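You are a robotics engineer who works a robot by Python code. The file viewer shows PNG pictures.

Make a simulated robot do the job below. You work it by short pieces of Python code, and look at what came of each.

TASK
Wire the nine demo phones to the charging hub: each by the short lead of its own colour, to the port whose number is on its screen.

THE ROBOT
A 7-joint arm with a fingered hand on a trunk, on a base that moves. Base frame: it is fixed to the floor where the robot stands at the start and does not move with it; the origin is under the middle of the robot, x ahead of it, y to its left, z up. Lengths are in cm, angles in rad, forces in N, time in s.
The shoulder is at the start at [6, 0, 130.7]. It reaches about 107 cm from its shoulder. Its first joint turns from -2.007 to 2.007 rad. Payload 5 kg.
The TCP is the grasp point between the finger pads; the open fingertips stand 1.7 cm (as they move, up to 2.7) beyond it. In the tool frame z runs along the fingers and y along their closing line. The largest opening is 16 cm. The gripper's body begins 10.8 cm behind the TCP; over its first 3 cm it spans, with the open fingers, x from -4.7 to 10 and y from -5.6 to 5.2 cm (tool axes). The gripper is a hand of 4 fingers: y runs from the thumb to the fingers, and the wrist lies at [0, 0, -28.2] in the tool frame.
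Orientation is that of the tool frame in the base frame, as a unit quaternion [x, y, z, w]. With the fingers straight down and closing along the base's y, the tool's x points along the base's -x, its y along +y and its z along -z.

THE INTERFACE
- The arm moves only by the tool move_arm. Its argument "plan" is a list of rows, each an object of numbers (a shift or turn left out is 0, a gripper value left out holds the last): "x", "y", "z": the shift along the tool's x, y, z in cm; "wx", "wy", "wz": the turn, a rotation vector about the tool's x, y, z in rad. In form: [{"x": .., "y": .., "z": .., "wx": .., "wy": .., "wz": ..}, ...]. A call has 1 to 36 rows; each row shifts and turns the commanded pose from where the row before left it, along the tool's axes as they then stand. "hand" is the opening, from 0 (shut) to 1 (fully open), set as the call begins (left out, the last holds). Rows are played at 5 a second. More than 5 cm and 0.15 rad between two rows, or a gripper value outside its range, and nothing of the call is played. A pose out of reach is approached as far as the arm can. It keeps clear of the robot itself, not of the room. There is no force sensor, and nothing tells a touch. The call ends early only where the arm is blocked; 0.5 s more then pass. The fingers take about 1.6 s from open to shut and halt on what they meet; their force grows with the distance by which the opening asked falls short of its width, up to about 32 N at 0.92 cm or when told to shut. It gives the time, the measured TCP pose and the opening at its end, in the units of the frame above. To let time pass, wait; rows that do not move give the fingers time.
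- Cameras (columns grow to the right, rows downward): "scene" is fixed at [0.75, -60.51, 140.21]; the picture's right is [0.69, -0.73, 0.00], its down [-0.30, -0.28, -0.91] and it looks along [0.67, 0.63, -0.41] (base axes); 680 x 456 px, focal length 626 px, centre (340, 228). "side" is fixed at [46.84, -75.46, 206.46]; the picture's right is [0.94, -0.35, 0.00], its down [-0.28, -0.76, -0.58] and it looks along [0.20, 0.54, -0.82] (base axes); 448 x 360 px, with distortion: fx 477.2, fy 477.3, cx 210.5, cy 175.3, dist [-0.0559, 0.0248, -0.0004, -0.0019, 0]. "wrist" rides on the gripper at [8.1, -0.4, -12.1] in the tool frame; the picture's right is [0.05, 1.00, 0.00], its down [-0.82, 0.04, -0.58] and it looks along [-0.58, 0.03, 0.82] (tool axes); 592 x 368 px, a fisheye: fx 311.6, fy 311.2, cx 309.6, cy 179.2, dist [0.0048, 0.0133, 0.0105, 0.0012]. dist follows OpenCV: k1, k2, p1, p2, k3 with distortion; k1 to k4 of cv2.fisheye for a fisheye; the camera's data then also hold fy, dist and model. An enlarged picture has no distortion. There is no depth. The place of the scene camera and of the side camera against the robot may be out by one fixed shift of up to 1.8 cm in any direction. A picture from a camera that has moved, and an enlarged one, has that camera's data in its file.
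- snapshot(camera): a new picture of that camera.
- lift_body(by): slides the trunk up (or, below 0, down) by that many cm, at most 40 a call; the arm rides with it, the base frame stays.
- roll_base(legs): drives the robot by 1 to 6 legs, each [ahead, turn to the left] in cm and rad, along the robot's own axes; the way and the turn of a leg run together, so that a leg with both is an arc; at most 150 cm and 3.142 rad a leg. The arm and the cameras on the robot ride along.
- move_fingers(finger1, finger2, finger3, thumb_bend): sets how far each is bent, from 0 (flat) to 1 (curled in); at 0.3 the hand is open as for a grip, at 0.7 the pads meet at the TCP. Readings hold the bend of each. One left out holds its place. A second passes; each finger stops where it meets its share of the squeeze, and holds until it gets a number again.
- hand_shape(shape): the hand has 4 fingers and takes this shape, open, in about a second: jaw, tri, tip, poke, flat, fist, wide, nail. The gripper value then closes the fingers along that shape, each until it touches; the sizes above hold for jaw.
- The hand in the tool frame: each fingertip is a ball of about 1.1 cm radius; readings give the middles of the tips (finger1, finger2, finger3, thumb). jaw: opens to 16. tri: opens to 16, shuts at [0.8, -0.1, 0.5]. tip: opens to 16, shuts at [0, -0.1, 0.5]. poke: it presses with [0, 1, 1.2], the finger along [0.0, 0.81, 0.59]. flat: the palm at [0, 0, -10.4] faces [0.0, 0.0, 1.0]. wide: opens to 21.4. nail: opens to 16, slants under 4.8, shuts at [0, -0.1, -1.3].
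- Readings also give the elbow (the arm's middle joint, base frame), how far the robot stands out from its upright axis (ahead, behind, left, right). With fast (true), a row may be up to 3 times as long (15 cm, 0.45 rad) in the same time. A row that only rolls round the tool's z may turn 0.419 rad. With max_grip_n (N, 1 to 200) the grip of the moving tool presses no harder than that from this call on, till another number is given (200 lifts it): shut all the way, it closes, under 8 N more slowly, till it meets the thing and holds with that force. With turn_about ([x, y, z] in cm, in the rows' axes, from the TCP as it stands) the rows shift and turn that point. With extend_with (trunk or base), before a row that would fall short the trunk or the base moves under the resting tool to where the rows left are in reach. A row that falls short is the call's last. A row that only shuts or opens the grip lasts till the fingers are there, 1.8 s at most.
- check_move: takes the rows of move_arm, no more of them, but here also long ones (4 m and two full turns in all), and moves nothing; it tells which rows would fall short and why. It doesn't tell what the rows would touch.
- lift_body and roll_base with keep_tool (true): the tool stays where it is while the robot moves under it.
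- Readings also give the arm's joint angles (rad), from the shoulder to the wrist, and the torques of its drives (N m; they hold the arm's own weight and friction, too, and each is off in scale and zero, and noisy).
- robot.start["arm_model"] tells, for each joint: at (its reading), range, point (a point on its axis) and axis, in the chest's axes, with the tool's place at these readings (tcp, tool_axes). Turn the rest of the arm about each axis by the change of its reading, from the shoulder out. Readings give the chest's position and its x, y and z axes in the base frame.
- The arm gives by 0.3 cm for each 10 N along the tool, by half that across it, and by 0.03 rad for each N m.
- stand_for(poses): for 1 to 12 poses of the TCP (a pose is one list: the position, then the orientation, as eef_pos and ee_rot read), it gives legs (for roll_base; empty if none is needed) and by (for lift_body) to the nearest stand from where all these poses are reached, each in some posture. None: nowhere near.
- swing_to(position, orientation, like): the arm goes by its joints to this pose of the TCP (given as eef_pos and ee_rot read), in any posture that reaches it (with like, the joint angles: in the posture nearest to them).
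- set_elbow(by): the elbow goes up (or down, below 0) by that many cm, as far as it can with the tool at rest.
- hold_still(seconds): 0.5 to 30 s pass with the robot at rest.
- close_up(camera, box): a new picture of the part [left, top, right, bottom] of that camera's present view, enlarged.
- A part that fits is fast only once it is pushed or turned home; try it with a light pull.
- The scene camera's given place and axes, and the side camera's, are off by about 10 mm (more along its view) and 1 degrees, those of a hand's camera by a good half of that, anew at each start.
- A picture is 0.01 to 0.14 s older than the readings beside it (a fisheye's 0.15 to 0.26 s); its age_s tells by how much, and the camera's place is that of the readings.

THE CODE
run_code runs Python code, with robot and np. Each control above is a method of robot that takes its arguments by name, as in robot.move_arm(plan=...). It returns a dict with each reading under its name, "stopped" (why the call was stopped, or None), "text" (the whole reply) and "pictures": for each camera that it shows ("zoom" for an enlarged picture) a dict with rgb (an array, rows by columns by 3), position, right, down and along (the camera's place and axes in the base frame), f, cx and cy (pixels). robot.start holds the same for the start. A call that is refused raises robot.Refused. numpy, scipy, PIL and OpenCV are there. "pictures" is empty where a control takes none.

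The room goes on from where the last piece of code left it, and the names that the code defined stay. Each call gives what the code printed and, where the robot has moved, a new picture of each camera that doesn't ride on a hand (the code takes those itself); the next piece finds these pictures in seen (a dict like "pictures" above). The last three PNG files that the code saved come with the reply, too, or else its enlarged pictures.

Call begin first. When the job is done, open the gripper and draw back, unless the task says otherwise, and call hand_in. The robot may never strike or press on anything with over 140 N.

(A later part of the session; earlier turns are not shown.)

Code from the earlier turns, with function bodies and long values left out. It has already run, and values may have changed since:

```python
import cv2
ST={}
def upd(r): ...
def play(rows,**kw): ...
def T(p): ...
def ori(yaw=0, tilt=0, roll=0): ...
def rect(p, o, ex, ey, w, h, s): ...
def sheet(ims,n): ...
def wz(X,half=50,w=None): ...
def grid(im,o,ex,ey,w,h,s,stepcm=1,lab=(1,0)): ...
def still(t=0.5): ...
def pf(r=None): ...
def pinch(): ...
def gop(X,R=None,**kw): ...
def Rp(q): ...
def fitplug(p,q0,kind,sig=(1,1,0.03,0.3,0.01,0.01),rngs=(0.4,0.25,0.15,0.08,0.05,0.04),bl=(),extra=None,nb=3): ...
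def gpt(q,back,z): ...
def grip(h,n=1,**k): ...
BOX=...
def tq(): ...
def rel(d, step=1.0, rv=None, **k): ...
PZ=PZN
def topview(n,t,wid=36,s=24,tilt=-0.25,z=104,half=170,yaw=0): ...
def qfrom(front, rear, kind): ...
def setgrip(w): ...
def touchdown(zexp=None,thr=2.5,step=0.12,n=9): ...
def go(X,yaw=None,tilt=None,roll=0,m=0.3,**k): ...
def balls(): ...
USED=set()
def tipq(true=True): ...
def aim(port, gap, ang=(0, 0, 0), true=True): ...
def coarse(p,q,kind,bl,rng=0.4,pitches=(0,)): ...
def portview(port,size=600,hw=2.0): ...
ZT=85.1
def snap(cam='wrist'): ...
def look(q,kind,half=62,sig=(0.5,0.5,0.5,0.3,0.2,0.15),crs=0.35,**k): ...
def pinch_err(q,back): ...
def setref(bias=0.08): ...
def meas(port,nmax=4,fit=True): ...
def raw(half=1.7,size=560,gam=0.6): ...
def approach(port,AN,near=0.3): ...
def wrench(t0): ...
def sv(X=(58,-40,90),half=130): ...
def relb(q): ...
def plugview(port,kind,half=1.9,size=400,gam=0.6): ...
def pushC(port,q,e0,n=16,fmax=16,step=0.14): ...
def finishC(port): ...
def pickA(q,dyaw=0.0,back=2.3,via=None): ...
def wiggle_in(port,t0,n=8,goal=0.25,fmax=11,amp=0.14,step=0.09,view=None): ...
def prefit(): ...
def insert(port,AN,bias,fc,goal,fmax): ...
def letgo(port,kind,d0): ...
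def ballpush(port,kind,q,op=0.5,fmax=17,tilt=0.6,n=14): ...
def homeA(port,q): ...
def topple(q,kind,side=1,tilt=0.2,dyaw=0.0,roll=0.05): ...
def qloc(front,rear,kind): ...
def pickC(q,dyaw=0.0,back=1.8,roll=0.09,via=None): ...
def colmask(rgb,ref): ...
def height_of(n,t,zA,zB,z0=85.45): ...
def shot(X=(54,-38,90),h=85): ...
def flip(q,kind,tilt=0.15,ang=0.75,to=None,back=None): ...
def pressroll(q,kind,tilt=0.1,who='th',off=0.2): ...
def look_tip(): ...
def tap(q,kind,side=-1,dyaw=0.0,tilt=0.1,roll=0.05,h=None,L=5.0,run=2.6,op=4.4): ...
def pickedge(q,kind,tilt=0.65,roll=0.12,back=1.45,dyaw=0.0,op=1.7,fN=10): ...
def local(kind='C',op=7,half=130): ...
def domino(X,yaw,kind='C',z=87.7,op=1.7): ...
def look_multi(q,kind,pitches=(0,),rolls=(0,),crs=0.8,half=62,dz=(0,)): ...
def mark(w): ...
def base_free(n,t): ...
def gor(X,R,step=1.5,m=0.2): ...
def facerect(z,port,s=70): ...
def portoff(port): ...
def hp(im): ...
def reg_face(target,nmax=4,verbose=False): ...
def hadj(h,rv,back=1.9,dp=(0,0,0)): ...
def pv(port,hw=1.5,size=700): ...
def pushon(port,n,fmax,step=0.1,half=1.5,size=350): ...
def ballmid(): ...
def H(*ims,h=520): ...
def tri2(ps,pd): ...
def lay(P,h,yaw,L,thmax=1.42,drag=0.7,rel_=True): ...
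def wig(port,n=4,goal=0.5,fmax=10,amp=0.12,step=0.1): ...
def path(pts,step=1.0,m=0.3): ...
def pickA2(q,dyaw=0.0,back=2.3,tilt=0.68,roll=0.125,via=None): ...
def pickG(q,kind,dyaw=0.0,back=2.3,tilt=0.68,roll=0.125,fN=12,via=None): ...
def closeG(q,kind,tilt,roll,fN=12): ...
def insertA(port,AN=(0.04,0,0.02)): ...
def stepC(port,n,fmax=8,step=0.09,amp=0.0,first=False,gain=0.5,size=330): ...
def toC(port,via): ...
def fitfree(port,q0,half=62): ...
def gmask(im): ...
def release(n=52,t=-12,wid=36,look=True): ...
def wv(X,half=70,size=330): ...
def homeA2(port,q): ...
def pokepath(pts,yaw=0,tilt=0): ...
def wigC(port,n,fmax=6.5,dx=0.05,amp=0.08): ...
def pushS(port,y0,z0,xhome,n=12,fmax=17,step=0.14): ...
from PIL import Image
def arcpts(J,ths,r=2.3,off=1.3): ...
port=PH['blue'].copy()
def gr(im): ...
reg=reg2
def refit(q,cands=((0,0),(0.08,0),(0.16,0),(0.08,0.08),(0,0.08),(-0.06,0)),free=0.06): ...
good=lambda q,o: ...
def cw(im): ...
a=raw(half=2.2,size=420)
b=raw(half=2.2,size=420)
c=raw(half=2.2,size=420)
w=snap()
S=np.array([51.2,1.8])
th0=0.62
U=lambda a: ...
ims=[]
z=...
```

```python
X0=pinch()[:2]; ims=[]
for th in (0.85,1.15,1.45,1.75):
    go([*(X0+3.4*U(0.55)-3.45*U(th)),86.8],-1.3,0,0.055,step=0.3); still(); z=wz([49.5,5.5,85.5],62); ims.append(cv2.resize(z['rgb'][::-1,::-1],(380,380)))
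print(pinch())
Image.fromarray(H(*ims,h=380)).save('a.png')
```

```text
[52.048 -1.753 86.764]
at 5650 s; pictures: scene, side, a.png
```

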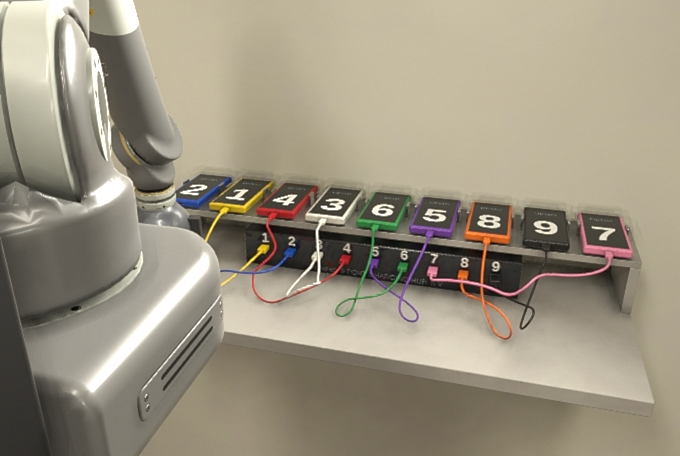

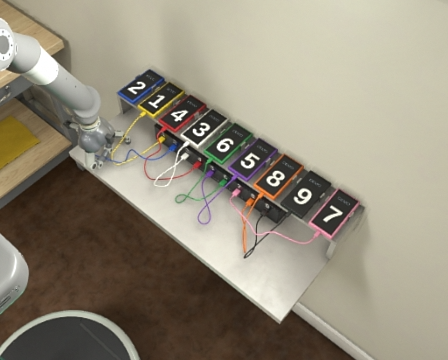

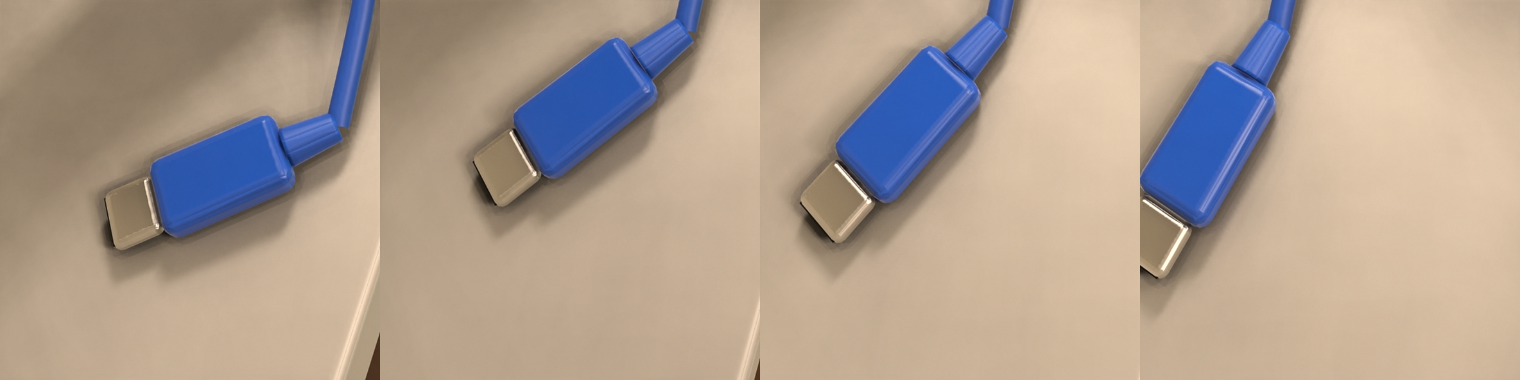

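```python
grip(0.0,max_grip_n=3); still(0.5); grip(1.5/16,max_grip_n=200); still(1.0); a=cv2.resize(wz([50.5,5,85.5],80)['rgb'][::-1,::-1],(400,400))
rel([0,0.3,3],0.6); rel([-1,1.5,6],2); go([50,1,102],-1.3,0,0,step=2.5); go([50,0,104],0,0,0,step=2.5); setgrip(14); im=topview(48,0,36,28,z=106,half=190); ST['yaw']=0
Image.fromarray(im).save('a.png'); Image.fromarray(H(a,wv([50,5,86],34,400),sv([51,1,87],32),h=400)).save('b.png')
```

```text
at 5663 s; pictures: scene, side, a.png, b.png
```

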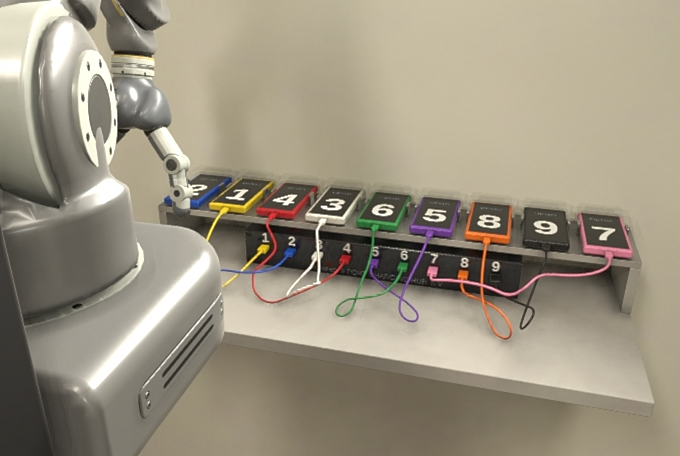

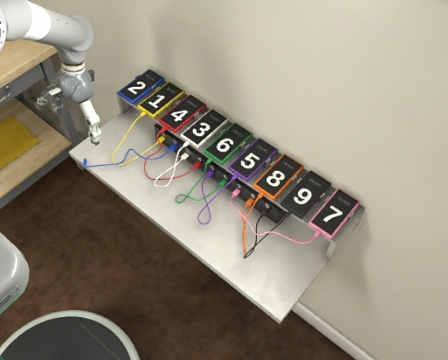

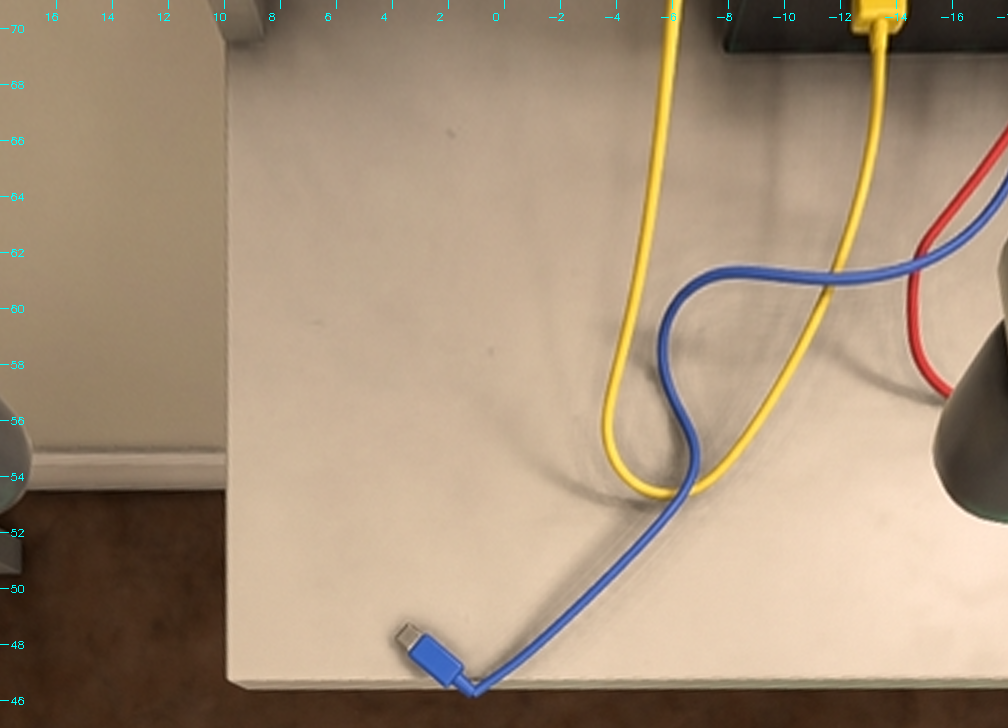

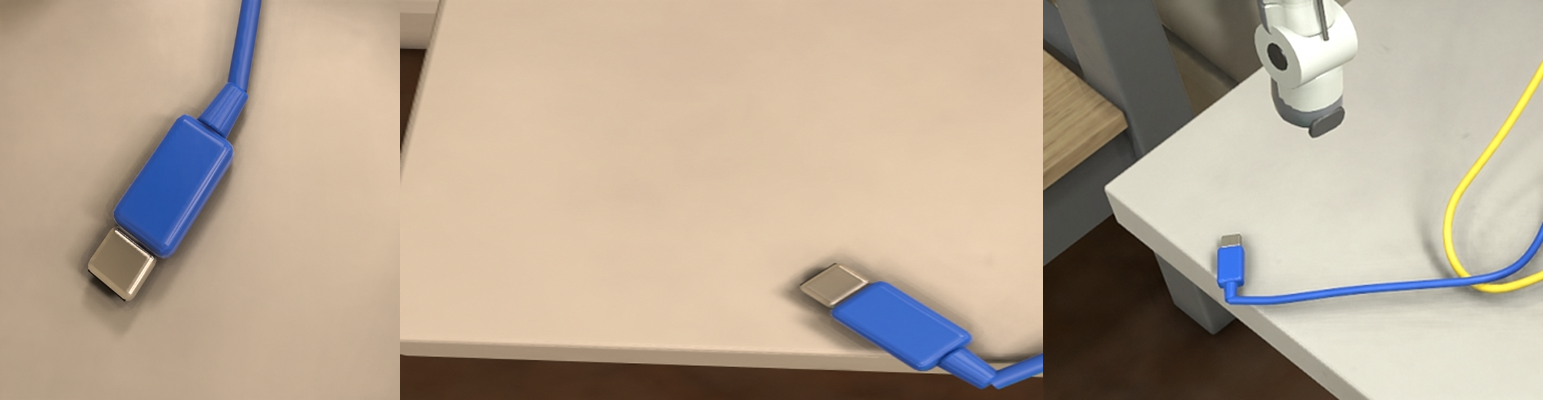

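```python
q=qfrom((401,631),(457,678),'C'); print(q)
setgrip(2.8); go([48,1.8,97],1.0,0.15,0.08,step=2.5); go([47.6,1.8,89.5],1.35,0.15,0.08,step=1.5); still()
q,o=look(q,'C',sig=(1,1,0.06,0.3,0.08,0.08),crs=0.6); print(ST['r']['joint angles']); print(BOX['table'])
z=wz([47.3,2,85.1],60); g=rect(z,[47.3,2,85.1],[0,-1,0],[-1,0,0],6,6,80)
Image.fromarray(H(o['im'],grid(g) if False else g,h=480)).save('a.png')
```

```text
[47.988  3.111 85.39   0.873 -0.03   0.   ]
plug [48.14  3.08 85.28  0.85 -0.01 -0.05] fit 80/80 balls [-2.42  1.66  4.27] [ 0.01 -2.94  3.8 ]
[-0.058, 0.991, 0.414, 1.812, -0.555, 0.469, -2.309]
([np.float64(47.00357822889634), np.float64(-75.72876518199682), np.float64(82.00341787422748)], [np.float64(84.00357822889634), np.float64(9.671234818003178), np.float64(85.10341787422747)])
at 5671 s; pictures: scene, side, a.png
```

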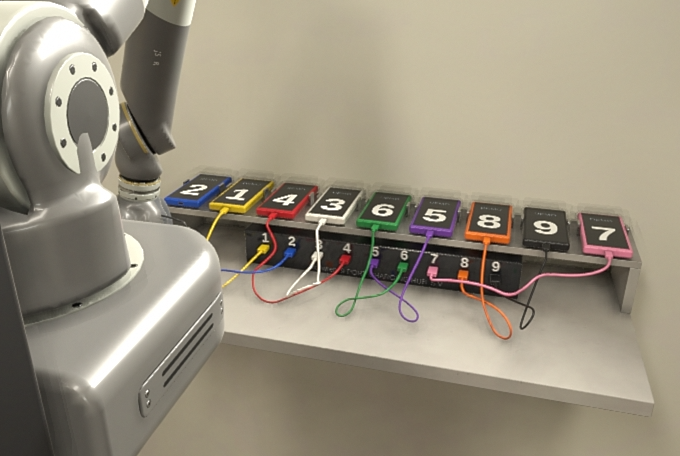

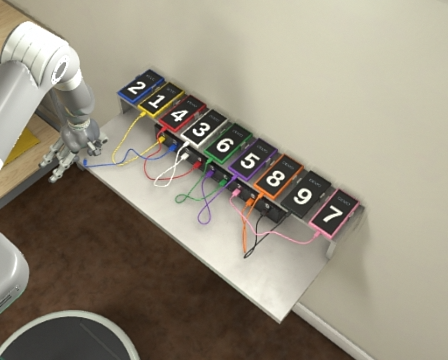

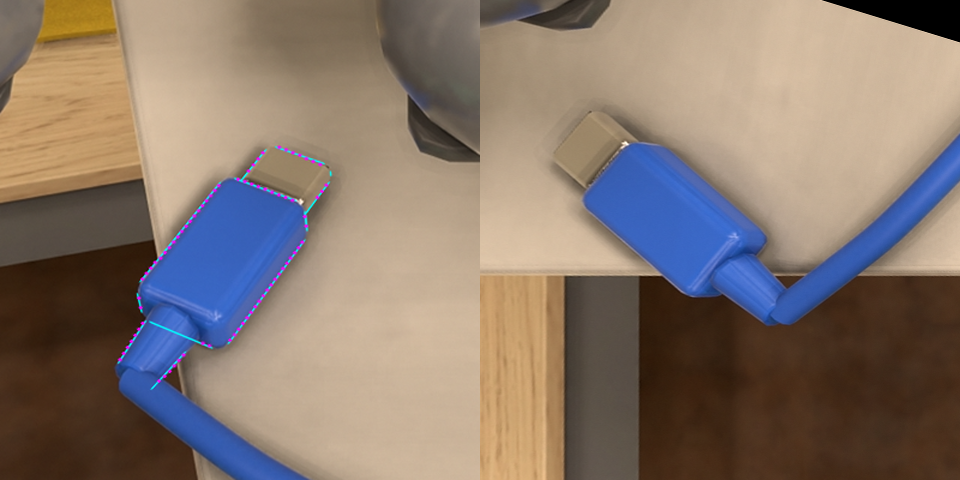

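```python
X=np.array([47.75,1.45,ZT+2.0]); R=ori(1.38,0.45,0.10)
go(X+[0,0,1.6],1.38,0.45,0.10,step=1.0); gop(X,R,step=0.8); still()
def lk(q): 
    q1,o=look(q,'C',sig=(0.25,0.25,0.06,0.1,0.03,0.03),crs=0.25); return q1,o
q1,o=lk(q); dd=np.r_[(X+(q1[:3]-q[:3]))[:2]-pinch()[:2],0]; print(dd); rel(dd); still()
touchdown(); q1,o=lk(q1); print((pinch()-q1[:3]).round(2), (X-q[:3]).round(2))
Image.fromarray(H(o['im'],raw(half=2.6,size=480),h=480)).save('a.png')
```

```text
plug [48.07  3.09 85.18  0.85  0.   -0.05] fit 72/75 balls [-3.06  1.05  2.21] [-0.49 -3.45  1.58]
[-0.     0.444  0.   ]
touch [47.739  1.752 86.484] [0.657 0.398 4.082]
plug [47.97  3.21 85.19  0.85  0.   -0.06] fit 75/77 balls [-2.64  1.3   1.59] [-0.1  -3.12  0.97]
[-0.28 -1.62  1.31] [-0.39 -1.63  1.82]
at 5680 s; pictures: scene, side, a.png
```

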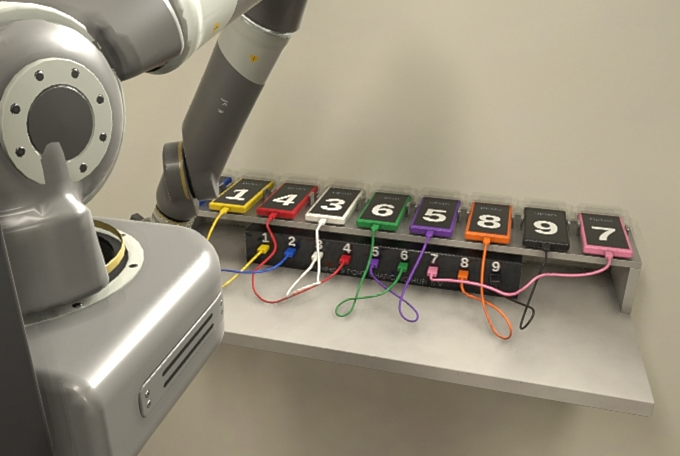

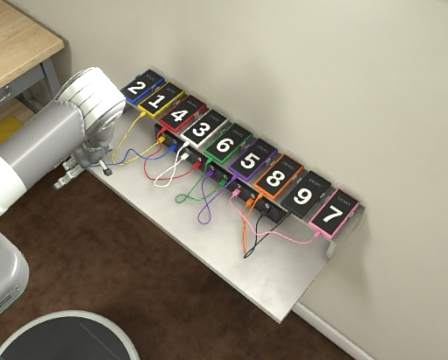

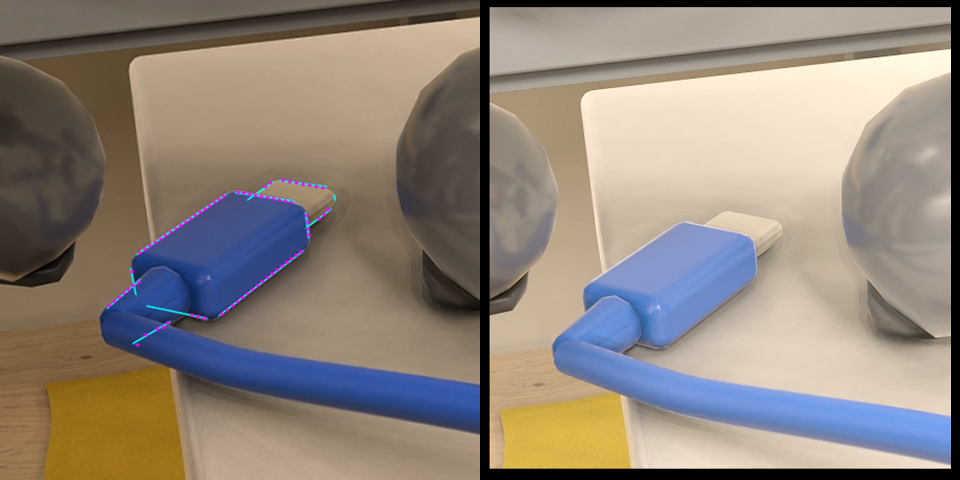

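```python
X=pinch(); gop(X+[0,0,0.05],ori(1.38,0.45,0.085),step=0.3); still()
grip(1.7/16,max_grip_n=4); still(0.8); pf(); a=raw(half=2.6,size=420)
grip(1.0/16,max_grip_n=4); still(0.8); pf(); b=raw(half=2.6,size=420)
Image.fromarray(H(a,b,h=480)).save('a.png')
```

```text
nail 1.67 [0.02, 0.71, 0.02, 0.57] [[3.01, 12.38, -1.54], [0.03, 1.9, -1.19], [-2.97, 12.41, -1.54], [0.09, -2.05, -1.38]]
nail 0.99 [0.14, 0.73, 0.14, 0.59] [[2.95, 11.03, -0.42], [0.01, 1.44, -1.35], [-3.06, 11.01, -0.38], [0.05, -1.63, -1.48]]
at 5685 s; pictures: scene, side, a.png
```

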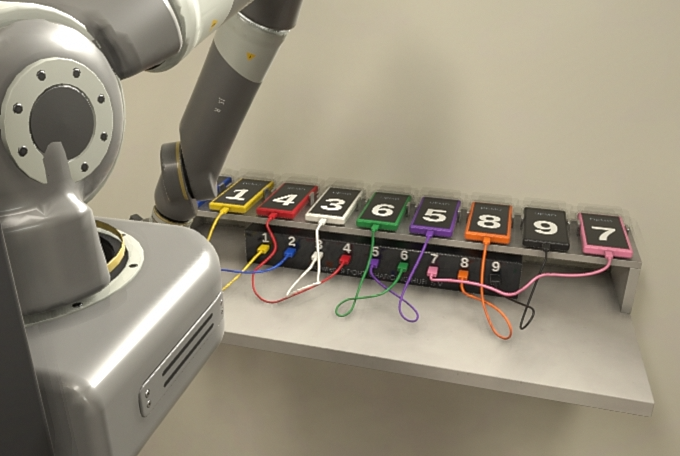

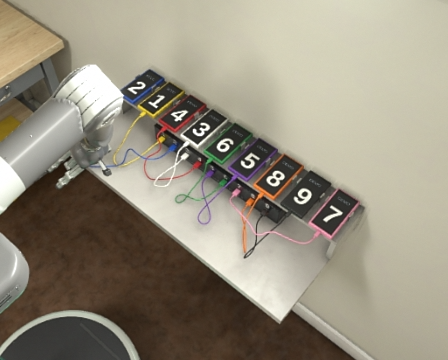

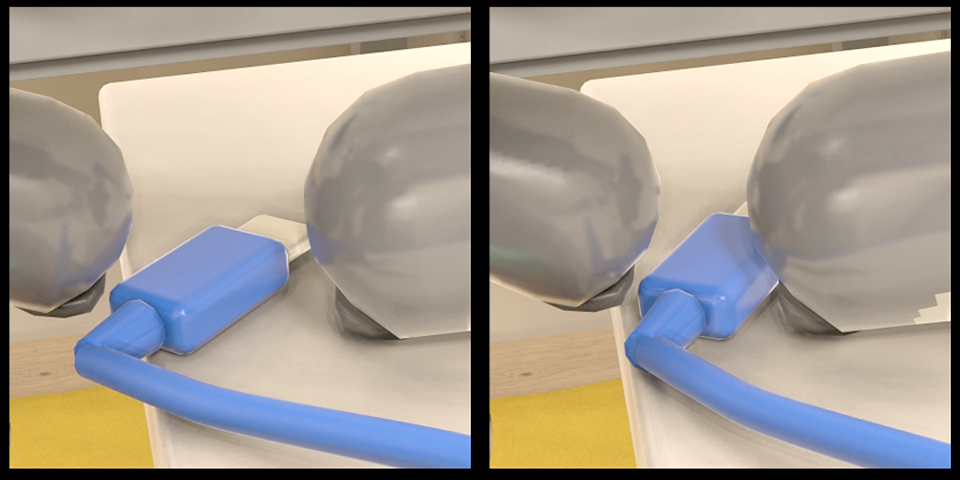

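```python
grip(0.0,max_grip_n=12); still(0.8); pf(); a=raw(half=2.2,size=480)
ST['kind']='C'; ST['yaw']=1.38
Image.fromarray(a).save('a.png')
```

```text
nail 0.46 [0.27, 0.74, 0.27, 0.86] [[2.98, 9.51, 0.43], [-0.11, 1.17, -1.17], [-3.0, 9.53, 0.5], [0.05, -1.54, -1.36]]
at 5686 s; pictures: scene, side, a.png
```

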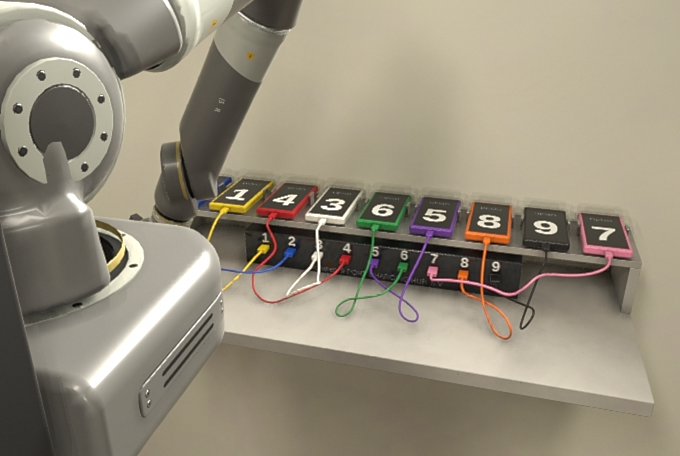

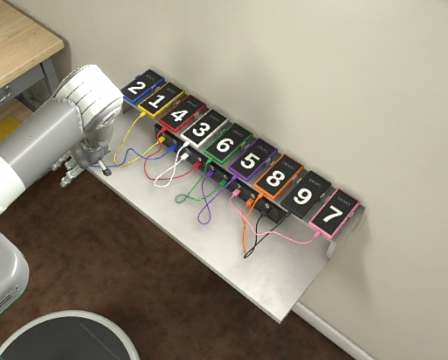

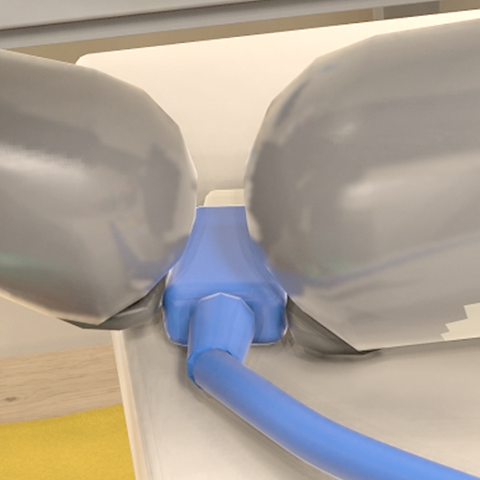

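```python
rel([0,0,0.5]); go([50.6,2.6,87.0],1.45,0.45,0.065,step=0.5,m=None); still(); a=raw(half=2.2,size=400)
touchdown(thr=2.5); grip(0.95/16,max_grip_n=200); still(0.8); pf(); b=raw(half=2.2,size=400)
X=pinch(); q=np.r_[X[:2]+1.8*U(1.4),85.39,1.35,-0.03,0]; q,o=look(q,'C',sig=(0.4,0.4,0.06,0.2,0.08,0.08),crs=0.4)
Image.fromarray(H(a,b,o['im'],h=450)).save('a.png')
```

```text
touch [50.638  2.908 86.445] [0.799 0.814 4.215]
nail 0.98 [0.27, 0.73, 0.27, 0.58] [[2.98, 9.51, 0.43], [-0.03, 1.5, -1.16], [-3.0, 9.53, 0.5], [0.02, -1.67, -1.5]]
plug [50.67  4.41 85.25  1.62 -0.04  0.04] fit 25/28 balls [-1.43  1.76  0.94] [-2.16 -1.34  1.11]
at 5697 s; pictures: scene, side, a.png
```

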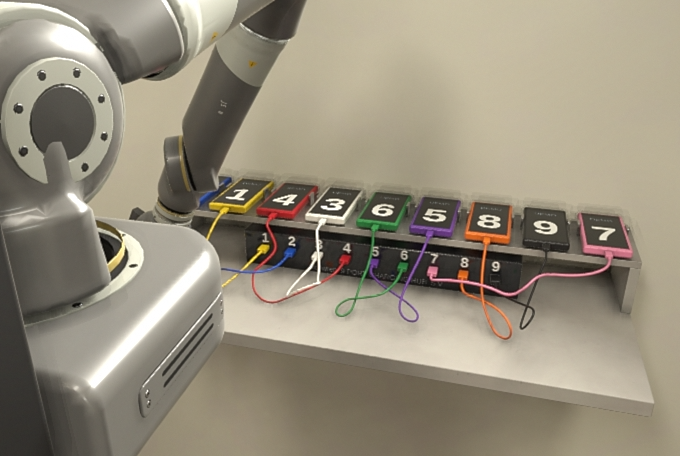

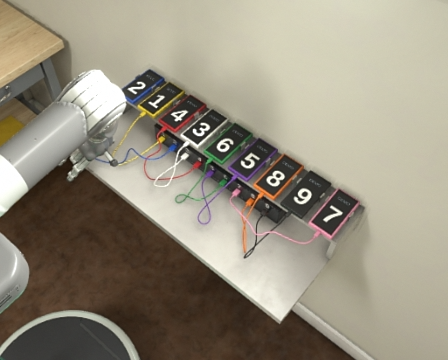

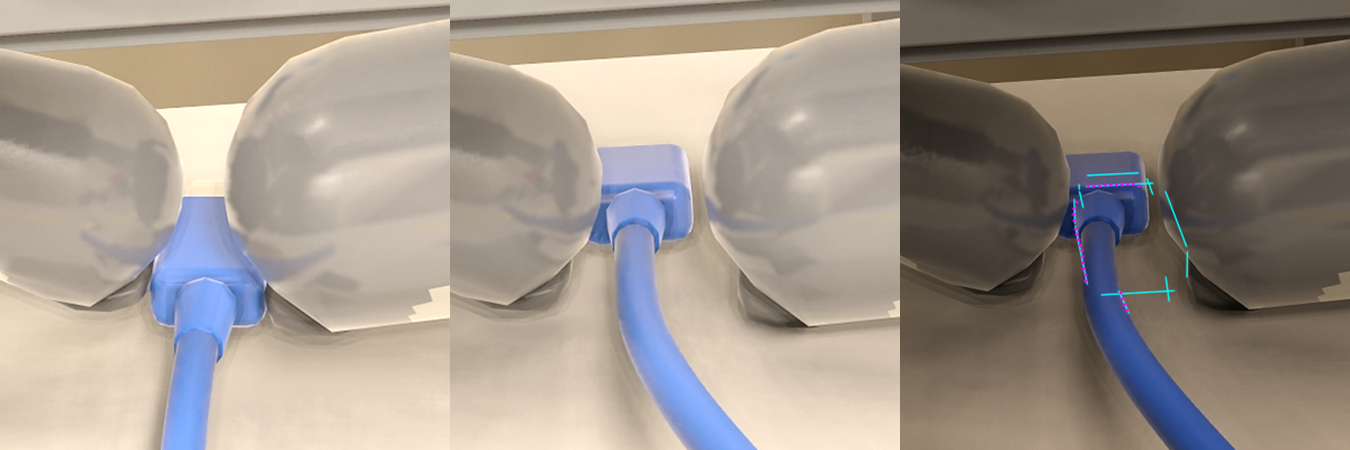

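```python
grip(1.9/16,max_grip_n=200); still(0.6); rel([0,0,0.5]); still()
X=pinch(); w=snap(); z=wz(np.r_[X[:2]+2.6*U(1.5),85.5],62,w); best=[]
for fw,p_ in ((3.2,-0.05),(3.7,-0.05),(3.2,-0.2),(3.7,-0.2)):
    q1=np.r_[X[:2]+fw*U(1.52),85.39,1.55,p_,0]
    q1=coarse(z,q1,'C',balls(),0.45,(-0.04,0,0.04)); q2,o=fitplug(z,q1,'C',sig=(0.3,0.3,0.06,0.15,0.1,0.1),bl=balls(),rngs=(0.12,0.08,0.05,0.03),nb=0); best.append((o['good'],q2,o)); print(q2.round(2),o['good'],o['n'])
g,q,o=max(best,key=lambda r:r[0]); print(X)
Image.fromarray(H(o['im'],raw(half=2.6,size=480),h=480)).save('a.png')
```

```text
[50.83  6.59 85.87  1.55 -0.02 -0.01] 10 10
[50.7   6.81 85.78  1.55 -0.05 -0.01] 10 10
[50.79  5.91 84.94  1.55 -0.24  0.  ] 0 0
[50.45  6.84 85.73  1.55 -0.24 -0.01] 10 10
[50.599  2.941 86.665]
at 5700 s; pictures: scene, side, a.png
```

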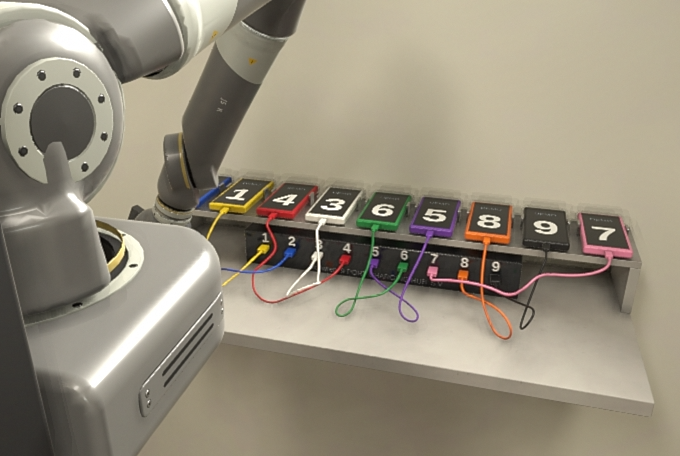

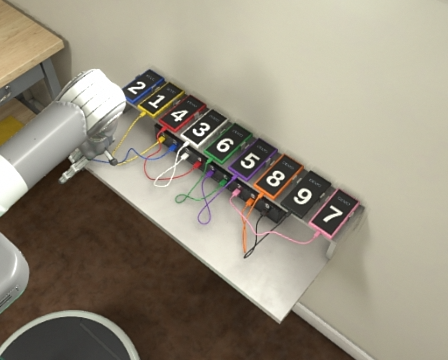

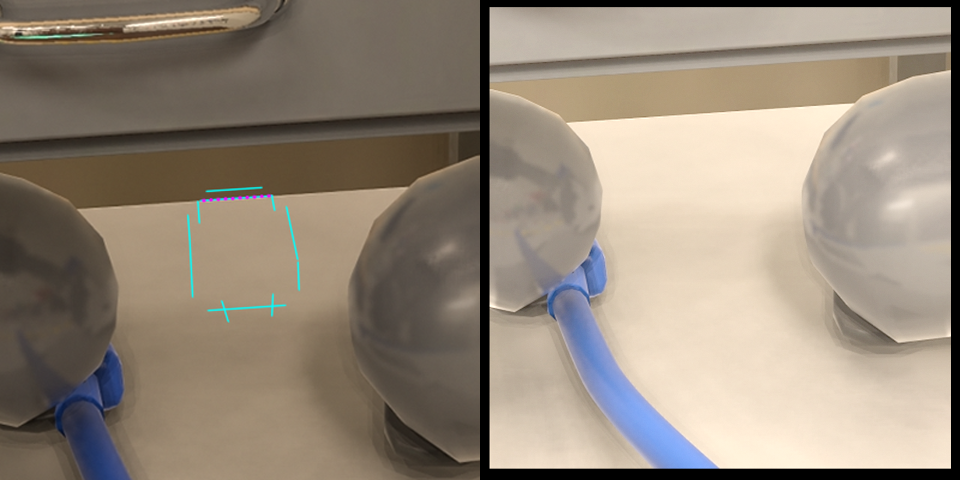

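```python
rel([0,0,-0.2]); still(); ims=[]
for i in range(3):
    rel([-0.7,-0.15,0],0.2); still(0.5); ims.append(cv2.resize(wz([49,4,85.4],85)['rgb'][::-1,::-1],(450,450))); print(pinch().round(2))
Image.fromarray(H(*ims,h=450)).save('a.png')
```

```text
[49.89  2.68 86.47]
[49.19  2.43 86.58]
[48.59  2.21 86.54]
at 5706 s; pictures: scene, side, a.png
```

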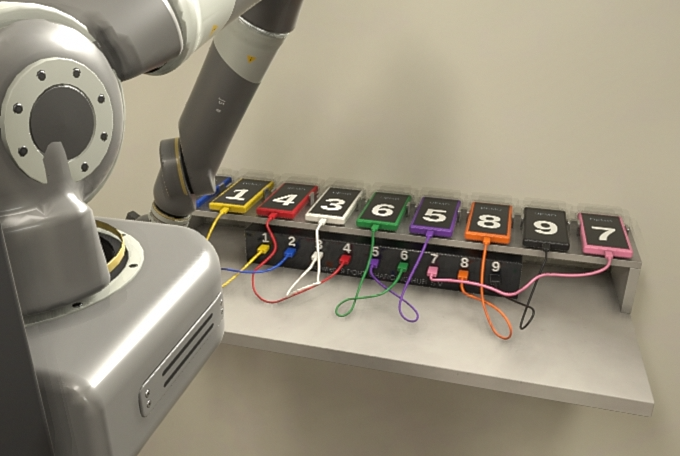

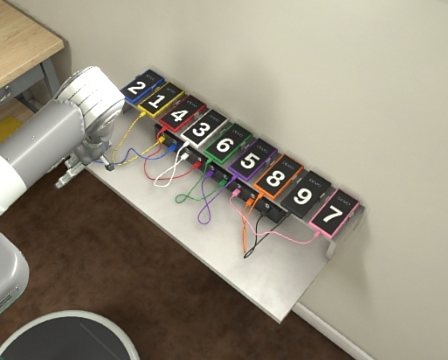

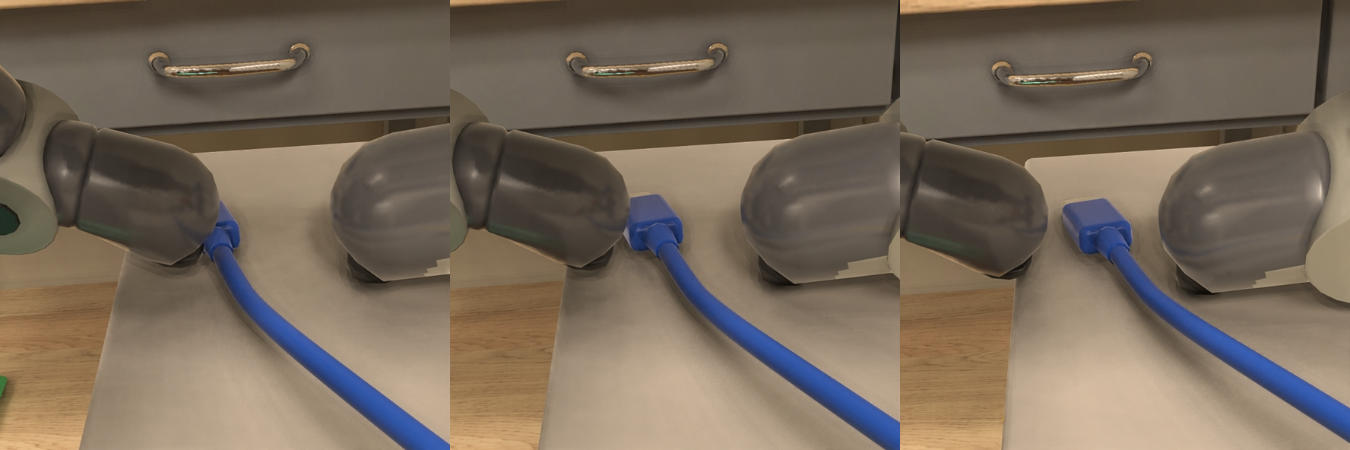

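```python
X=pinch(); w=snap(); z=wz(np.r_[X[:2]+2.6*U(1.55),85.5],62,w); best=[]
for fw in (3.0,3.6,4.2):
  for y_ in (1.65,1.85):
    q1=np.r_[X[:2]+fw*U(1.58),85.36,y_,-0.08,0]
    q1=coarse(z,q1,'C',balls(),0.45,(-0.04,0,0.04)); q2,o=fitplug(z,q1,'C',sig=(0.3,0.3,0.04,0.15,0.1,0.1),bl=balls(),rngs=(0.12,0.08,0.05,0.03),nb=0); best.append((o['good'],q2,o)); print(q2.round(2),o['good'],o['n'])
g,q,o=max(best,key=lambda r:r[0]); print(X,ST['r']['joint angles'])
Image.fromarray(H(o['im'],raw(half=2.6,size=480),h=480)).save('a.png')
```

```text
[48.29  5.25 85.26  1.77 -0.1   0.01] 49 51
[48.28  5.27 85.25  1.77 -0.1   0.01] 49 51
[48.28  5.63 85.1   1.78 -0.09 -0.01] 47 52
[48.28  5.63 85.1   1.79 -0.09 -0.01] 48 52
[48.28  6.02 84.93  1.75 -0.11 -0.02] 36 39
[48.27  5.88 85.01  1.81 -0.28  0.16] 19 25
[48.59   2.211 86.543] [0.255, 1.18, 0.623, 1.833, -0.607, 0.267, -2.508]
at 5706 s; pictures: a.png
```

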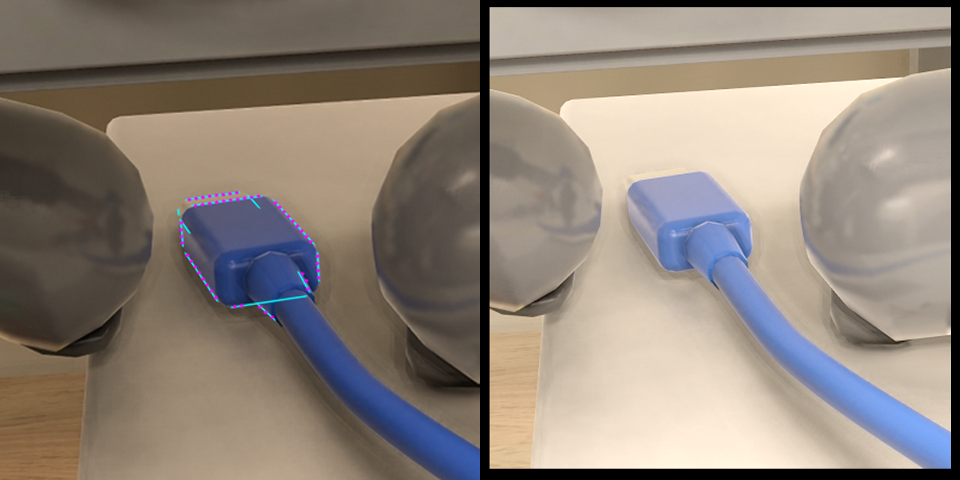

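```python
gop(gpt(q,1.8,ZT+1.75),ori(1.58,0.45,0.07),step=0.4); still(); ST['yaw']=1.58
for i in range(2):
    q,o=look(q,'C',sig=(0.2,0.2,0.05,0.05,0.02,0.02),crs=0.2); dd=pinch_err(q,1.8); print(dd)
    if np.linalg.norm(dd)<0.13: break
    rel(dd); still()
touchdown(); q,o=look(q,'C',sig=(0.2,0.2,0.05,0.05,0.02,0.02),crs=0.2); ST['b0']=o['b']; ims=[o['im']]
m=(o['b'][0]+o['b'][1])/2
if abs(m[0]+1.85)<0.3 and abs(m[1])<0.35: ims.append(closeG(q,'C',0.45,0.07,fN=12))
Image.fromarray(H(*ims,raw(half=2.2,size=420),h=420)).save('a.png')
```

```text
plug [48.35  5.37 85.3   1.77 -0.1   0.01] fit 52/56 balls [-1.43  2.26  1.45] [-2.39 -1.91  1.33]
[ 0.222 -0.009  0.   ]
plug [48.32  5.34 85.16  1.78 -0.1   0.01] fit 53/54 balls [-1.47  2.    1.46] [-2.45 -2.16  1.33]
[-0.042 -0.008  0.   ]
touch [48.788  3.66  86.254] [ 0.694 -0.489  4.386]
plug [48.34  5.4  85.26  1.78 -0.1   0.01] fit 51/54 balls [-1.58  1.91  1.05] [-2.61 -2.28  0.97]
nail 0.34 [0.26, 0.74, 0.26, 0.87] [[2.95, 9.59, 0.4], [-0.02, 1.13, -1.18], [-3.01, 9.69, 0.3], [0.03, -1.59, -1.4]]
in hand: tilt 0.368 yaw -0.001 roll -0.056 pos [-1.308 -0.269  0.467] fit 26 26 0.0024 balls [-1.8   1.33  1.15] [-1.92 -1.39  1.18]
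at 5717 s; pictures: scene, side, a.png
```

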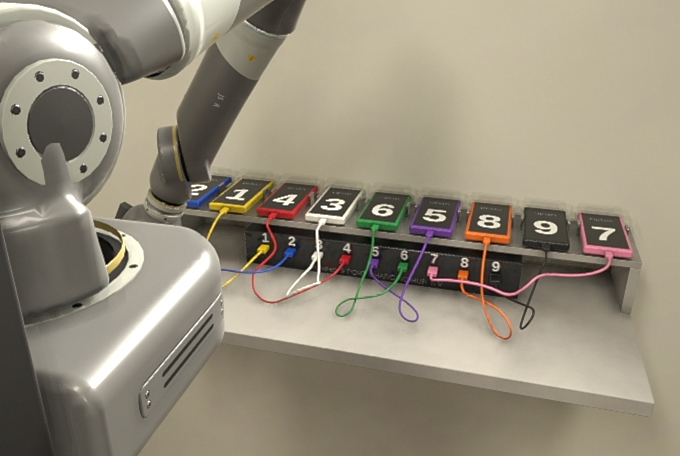

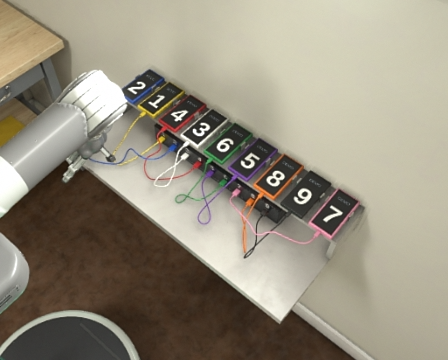

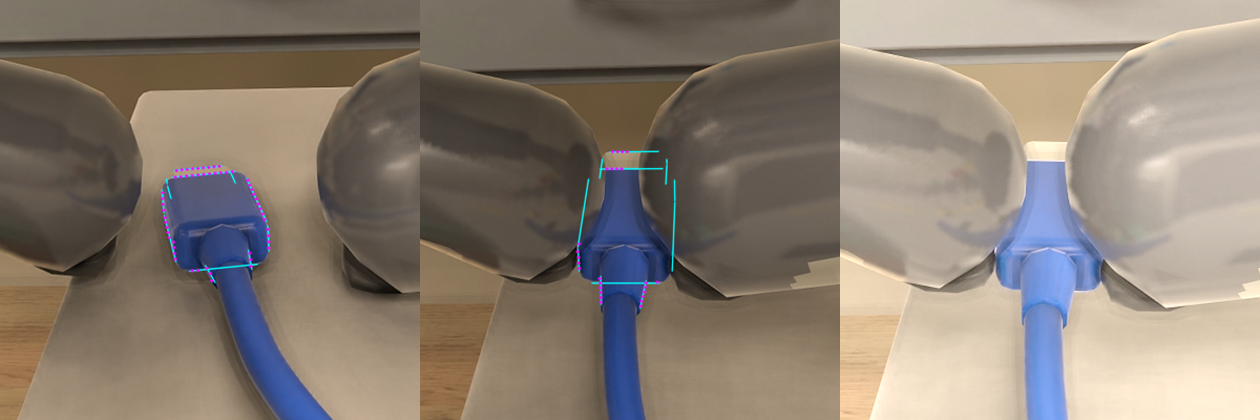

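```python
play([{}],max_grip_n=15)
go([50.5,4,92.5],1.45,0.45,0.05,step=0.8,m=None); go([55,4,96.5],1.0,0.45,0.05,step=1.0,astep=0.07); go([58,4.3,96.8],0.5,0.45,0.05,step=1.0,astep=0.07); go(port+[-7.5,0,1.2],0,0.45,0.05,step=1.0,astep=0.07); still()
a=prefit(); setref(0.1); AN=(0,0,0)
p,R=aim(port,2.2,ang=AN); gop(T(p+R@PZ),R,step=1.2); still(); reg(port,verbose=True); print((tipq()[0]-port).round(2))
t0=tq(); X0=pinch()
path([X0+[0,0,2.4],X0+[4.2,0.5,2.4]],step=0.5); still(); print(wrench(t0).round(1)); s1=sv([60,-6,91],42); upd(robot.hold_still(seconds=1.5))
path([X0+[0.6,0,2.4],X0+[0.6,0,0.0]],step=0.5); still(); s2=sv([60,-6,91],42)
b=pv(port,hw=1.6,size=500); print((tipq()[0]-port).round(2))
Image.fromarray(H(s1,s2,h=400)).save('b.png'); Image.fromarray(H(a,b,h=520)).save('a.png')
```

```text
fingers 12.87 [0.02, 0.74, 0.01, 0.86] [[3.01, 12.49, -1.5], [0.04, 1.07, -1.1], [-3.0, 12.48, -1.64], [0.03, -1.59, -1.4]]
in hand: tilt 0.360 yaw -0.007 roll -0.064 pos [-1.254 -0.266  0.51 ] fit 25 24 0.002 balls [-1.79  1.25  1.13] [-1.87 -1.42  1.25]
reg ['blue', ('d', 1), ('d', 2), 'scr'] d [-0.164  0.062  0.007] [-0.203 -0.313  0.063] rms 0.004233843020298414
[-2.26 -0.02  0.02]
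[-0.2 -0.3 -1.8 -0.  -0.3 -0. ]
[-1.56 -0.2   0.01]
at 5738 s; pictures: scene, side, b.png, a.png
```

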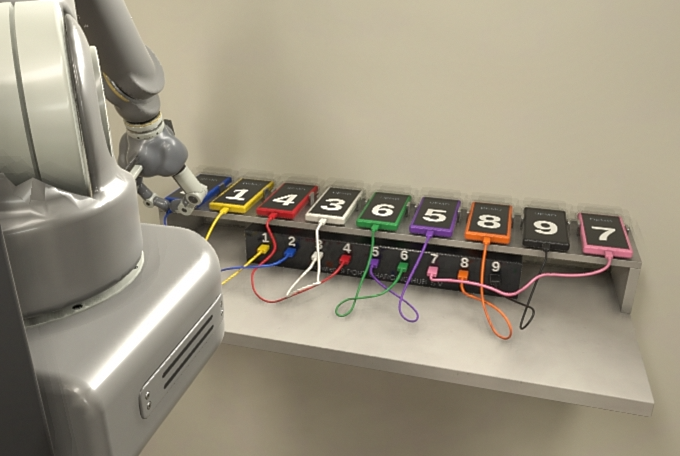

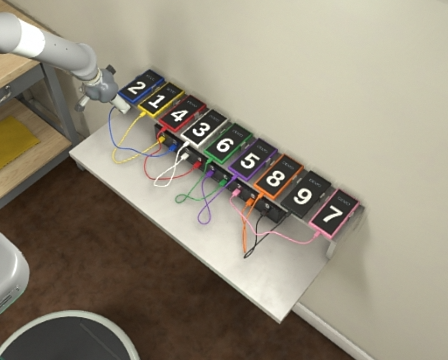

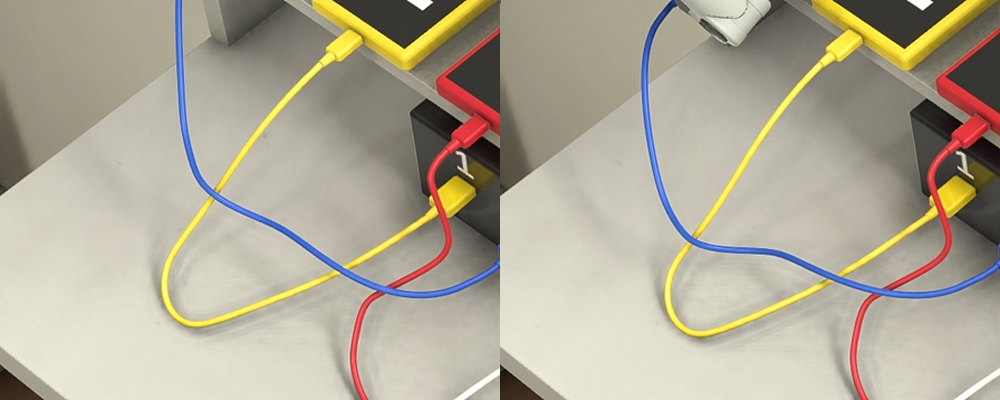

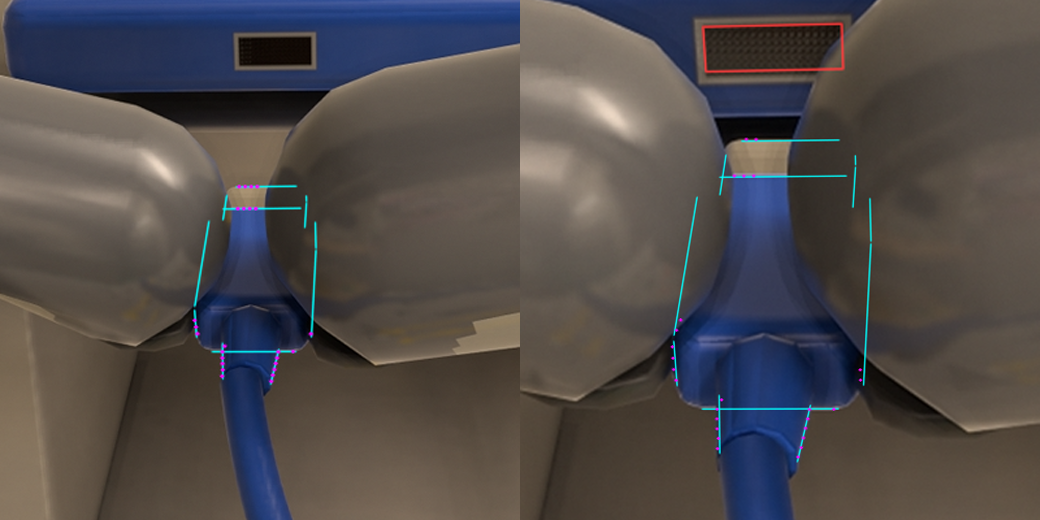

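```python
USED.add('blue')
e=approach(port,(0,0,0),near=0.35); rel([0,-e[1],-e[2]]); still(); e,a=meas(port,fit=False); c=portview(port,size=330,hw=1.4)
ims=stepC(port,10,fmax=3.2,first=True,step=0.08)
Image.fromarray(sheet([c]+ims[-7:],4)).save('a.png')
```

```text
tip [-1.55 -0.2   0.02] ang [-0.01  0.    0.  ] | out 1.36 tilt 0.360 fit 0/0 reg 3 0.001
hand [0.007 0.361 0.064] []
tip [-0.78  0.01 -0.06] ang [0. 0. 0.] | out 1.36 tilt 0.360 fit 0/0 reg 2 0.000
tip [-0.4   0.04  0.03] ang [-0.  0.  0.] | out 1.36 tilt 0.360 fit 0/0 reg 2 0.000
tip [-0.43 -0.08 -0.02] ang [0. 0. 0.] | out 1.36 tilt 0.360 fit 0/0 reg 2 0.000
F [-0.4 -0.4  0.8] tip [-0.05 -0.01 -0.05] 0.001
F [ 2.2  1.2 -1.1] tip [-0.19  0.04  0.01] 0.000
F [ 1.   0.4 -0.3] tip [-0.08 -0.02  0.03] 0.000
F [ 0.5  1.2 -0.6] tip [-0.04  0.02  0.04] 0.000
F [-1.   1.6 -1.1] tip [0.06 0.01 0.02] 0.000
F [-1.8  1.5 -0.6] tip [ 0.08 -0.    0.02] 0.000
F [-3.7  0.7 -0.3] tip [ 0.09 -0.02  0.03] 0.000
at 5748 s; pictures: scene, side, a.png
```

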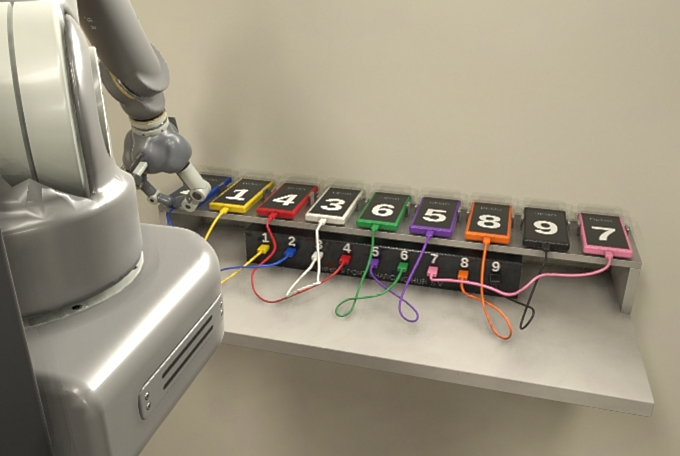

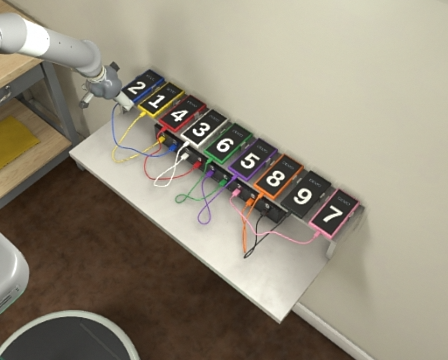

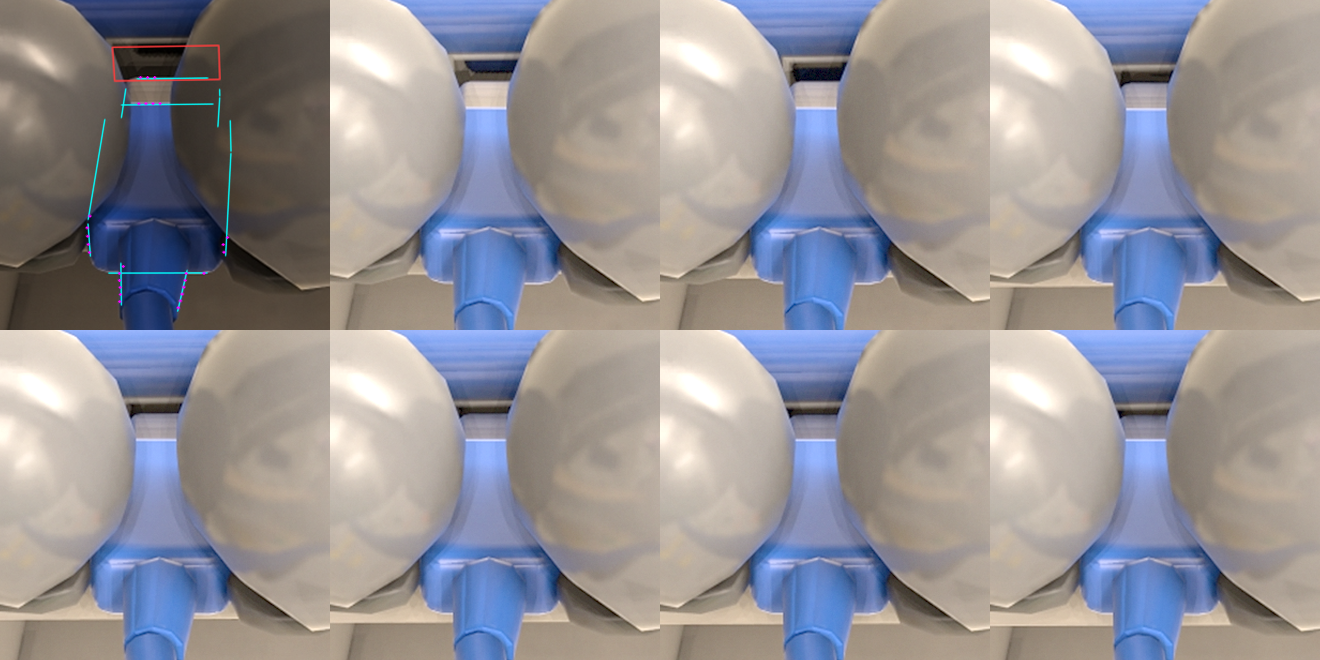

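```python
ims=wigC(port,4,fmax=5.0,amp=0.05,dx=0.05)
f=wrench(ST['t0']); 
if f[0]<-3.5: rel([(f[0]+2.5)/35,0,0]); still()
print(wrench(ST['t0']).round(1))
grip(1.9/16,max_grip_n=200); still()
q=np.r_[0,0,0,0.0,0.02,0]; q[:3]=port+[-0.02,0,0]-0.72*Rp(q)[:,0]
q,o=refit(q,cands=((0,0),(0.1,0),(0.05,0.12),(0.15,0.12),(0.05,0.24),(0.15,0.26)))
Image.fromarray(H(ims[-1],o['im'],plugview(port,'C',half=1.9,size=480),h=480)).save('a.png')
```

```text
F [-3.9 -2.6  0.5] Mz 0.11 tip [ 0.3  -0.01 -0.05]
[-3.4  0.4 -0.7 -0.7  0.4 -0.3]
refit [-0.67 -0.22 -0.03  0.31  0.11 -0.02] tip [ 0.01 -0.    0.05] 46 46 [array([-0.63,  2.77,  1.47]), array([-2.  , -1.42,  1.29])]
at 5752 s; pictures: scene, side, a.png
```

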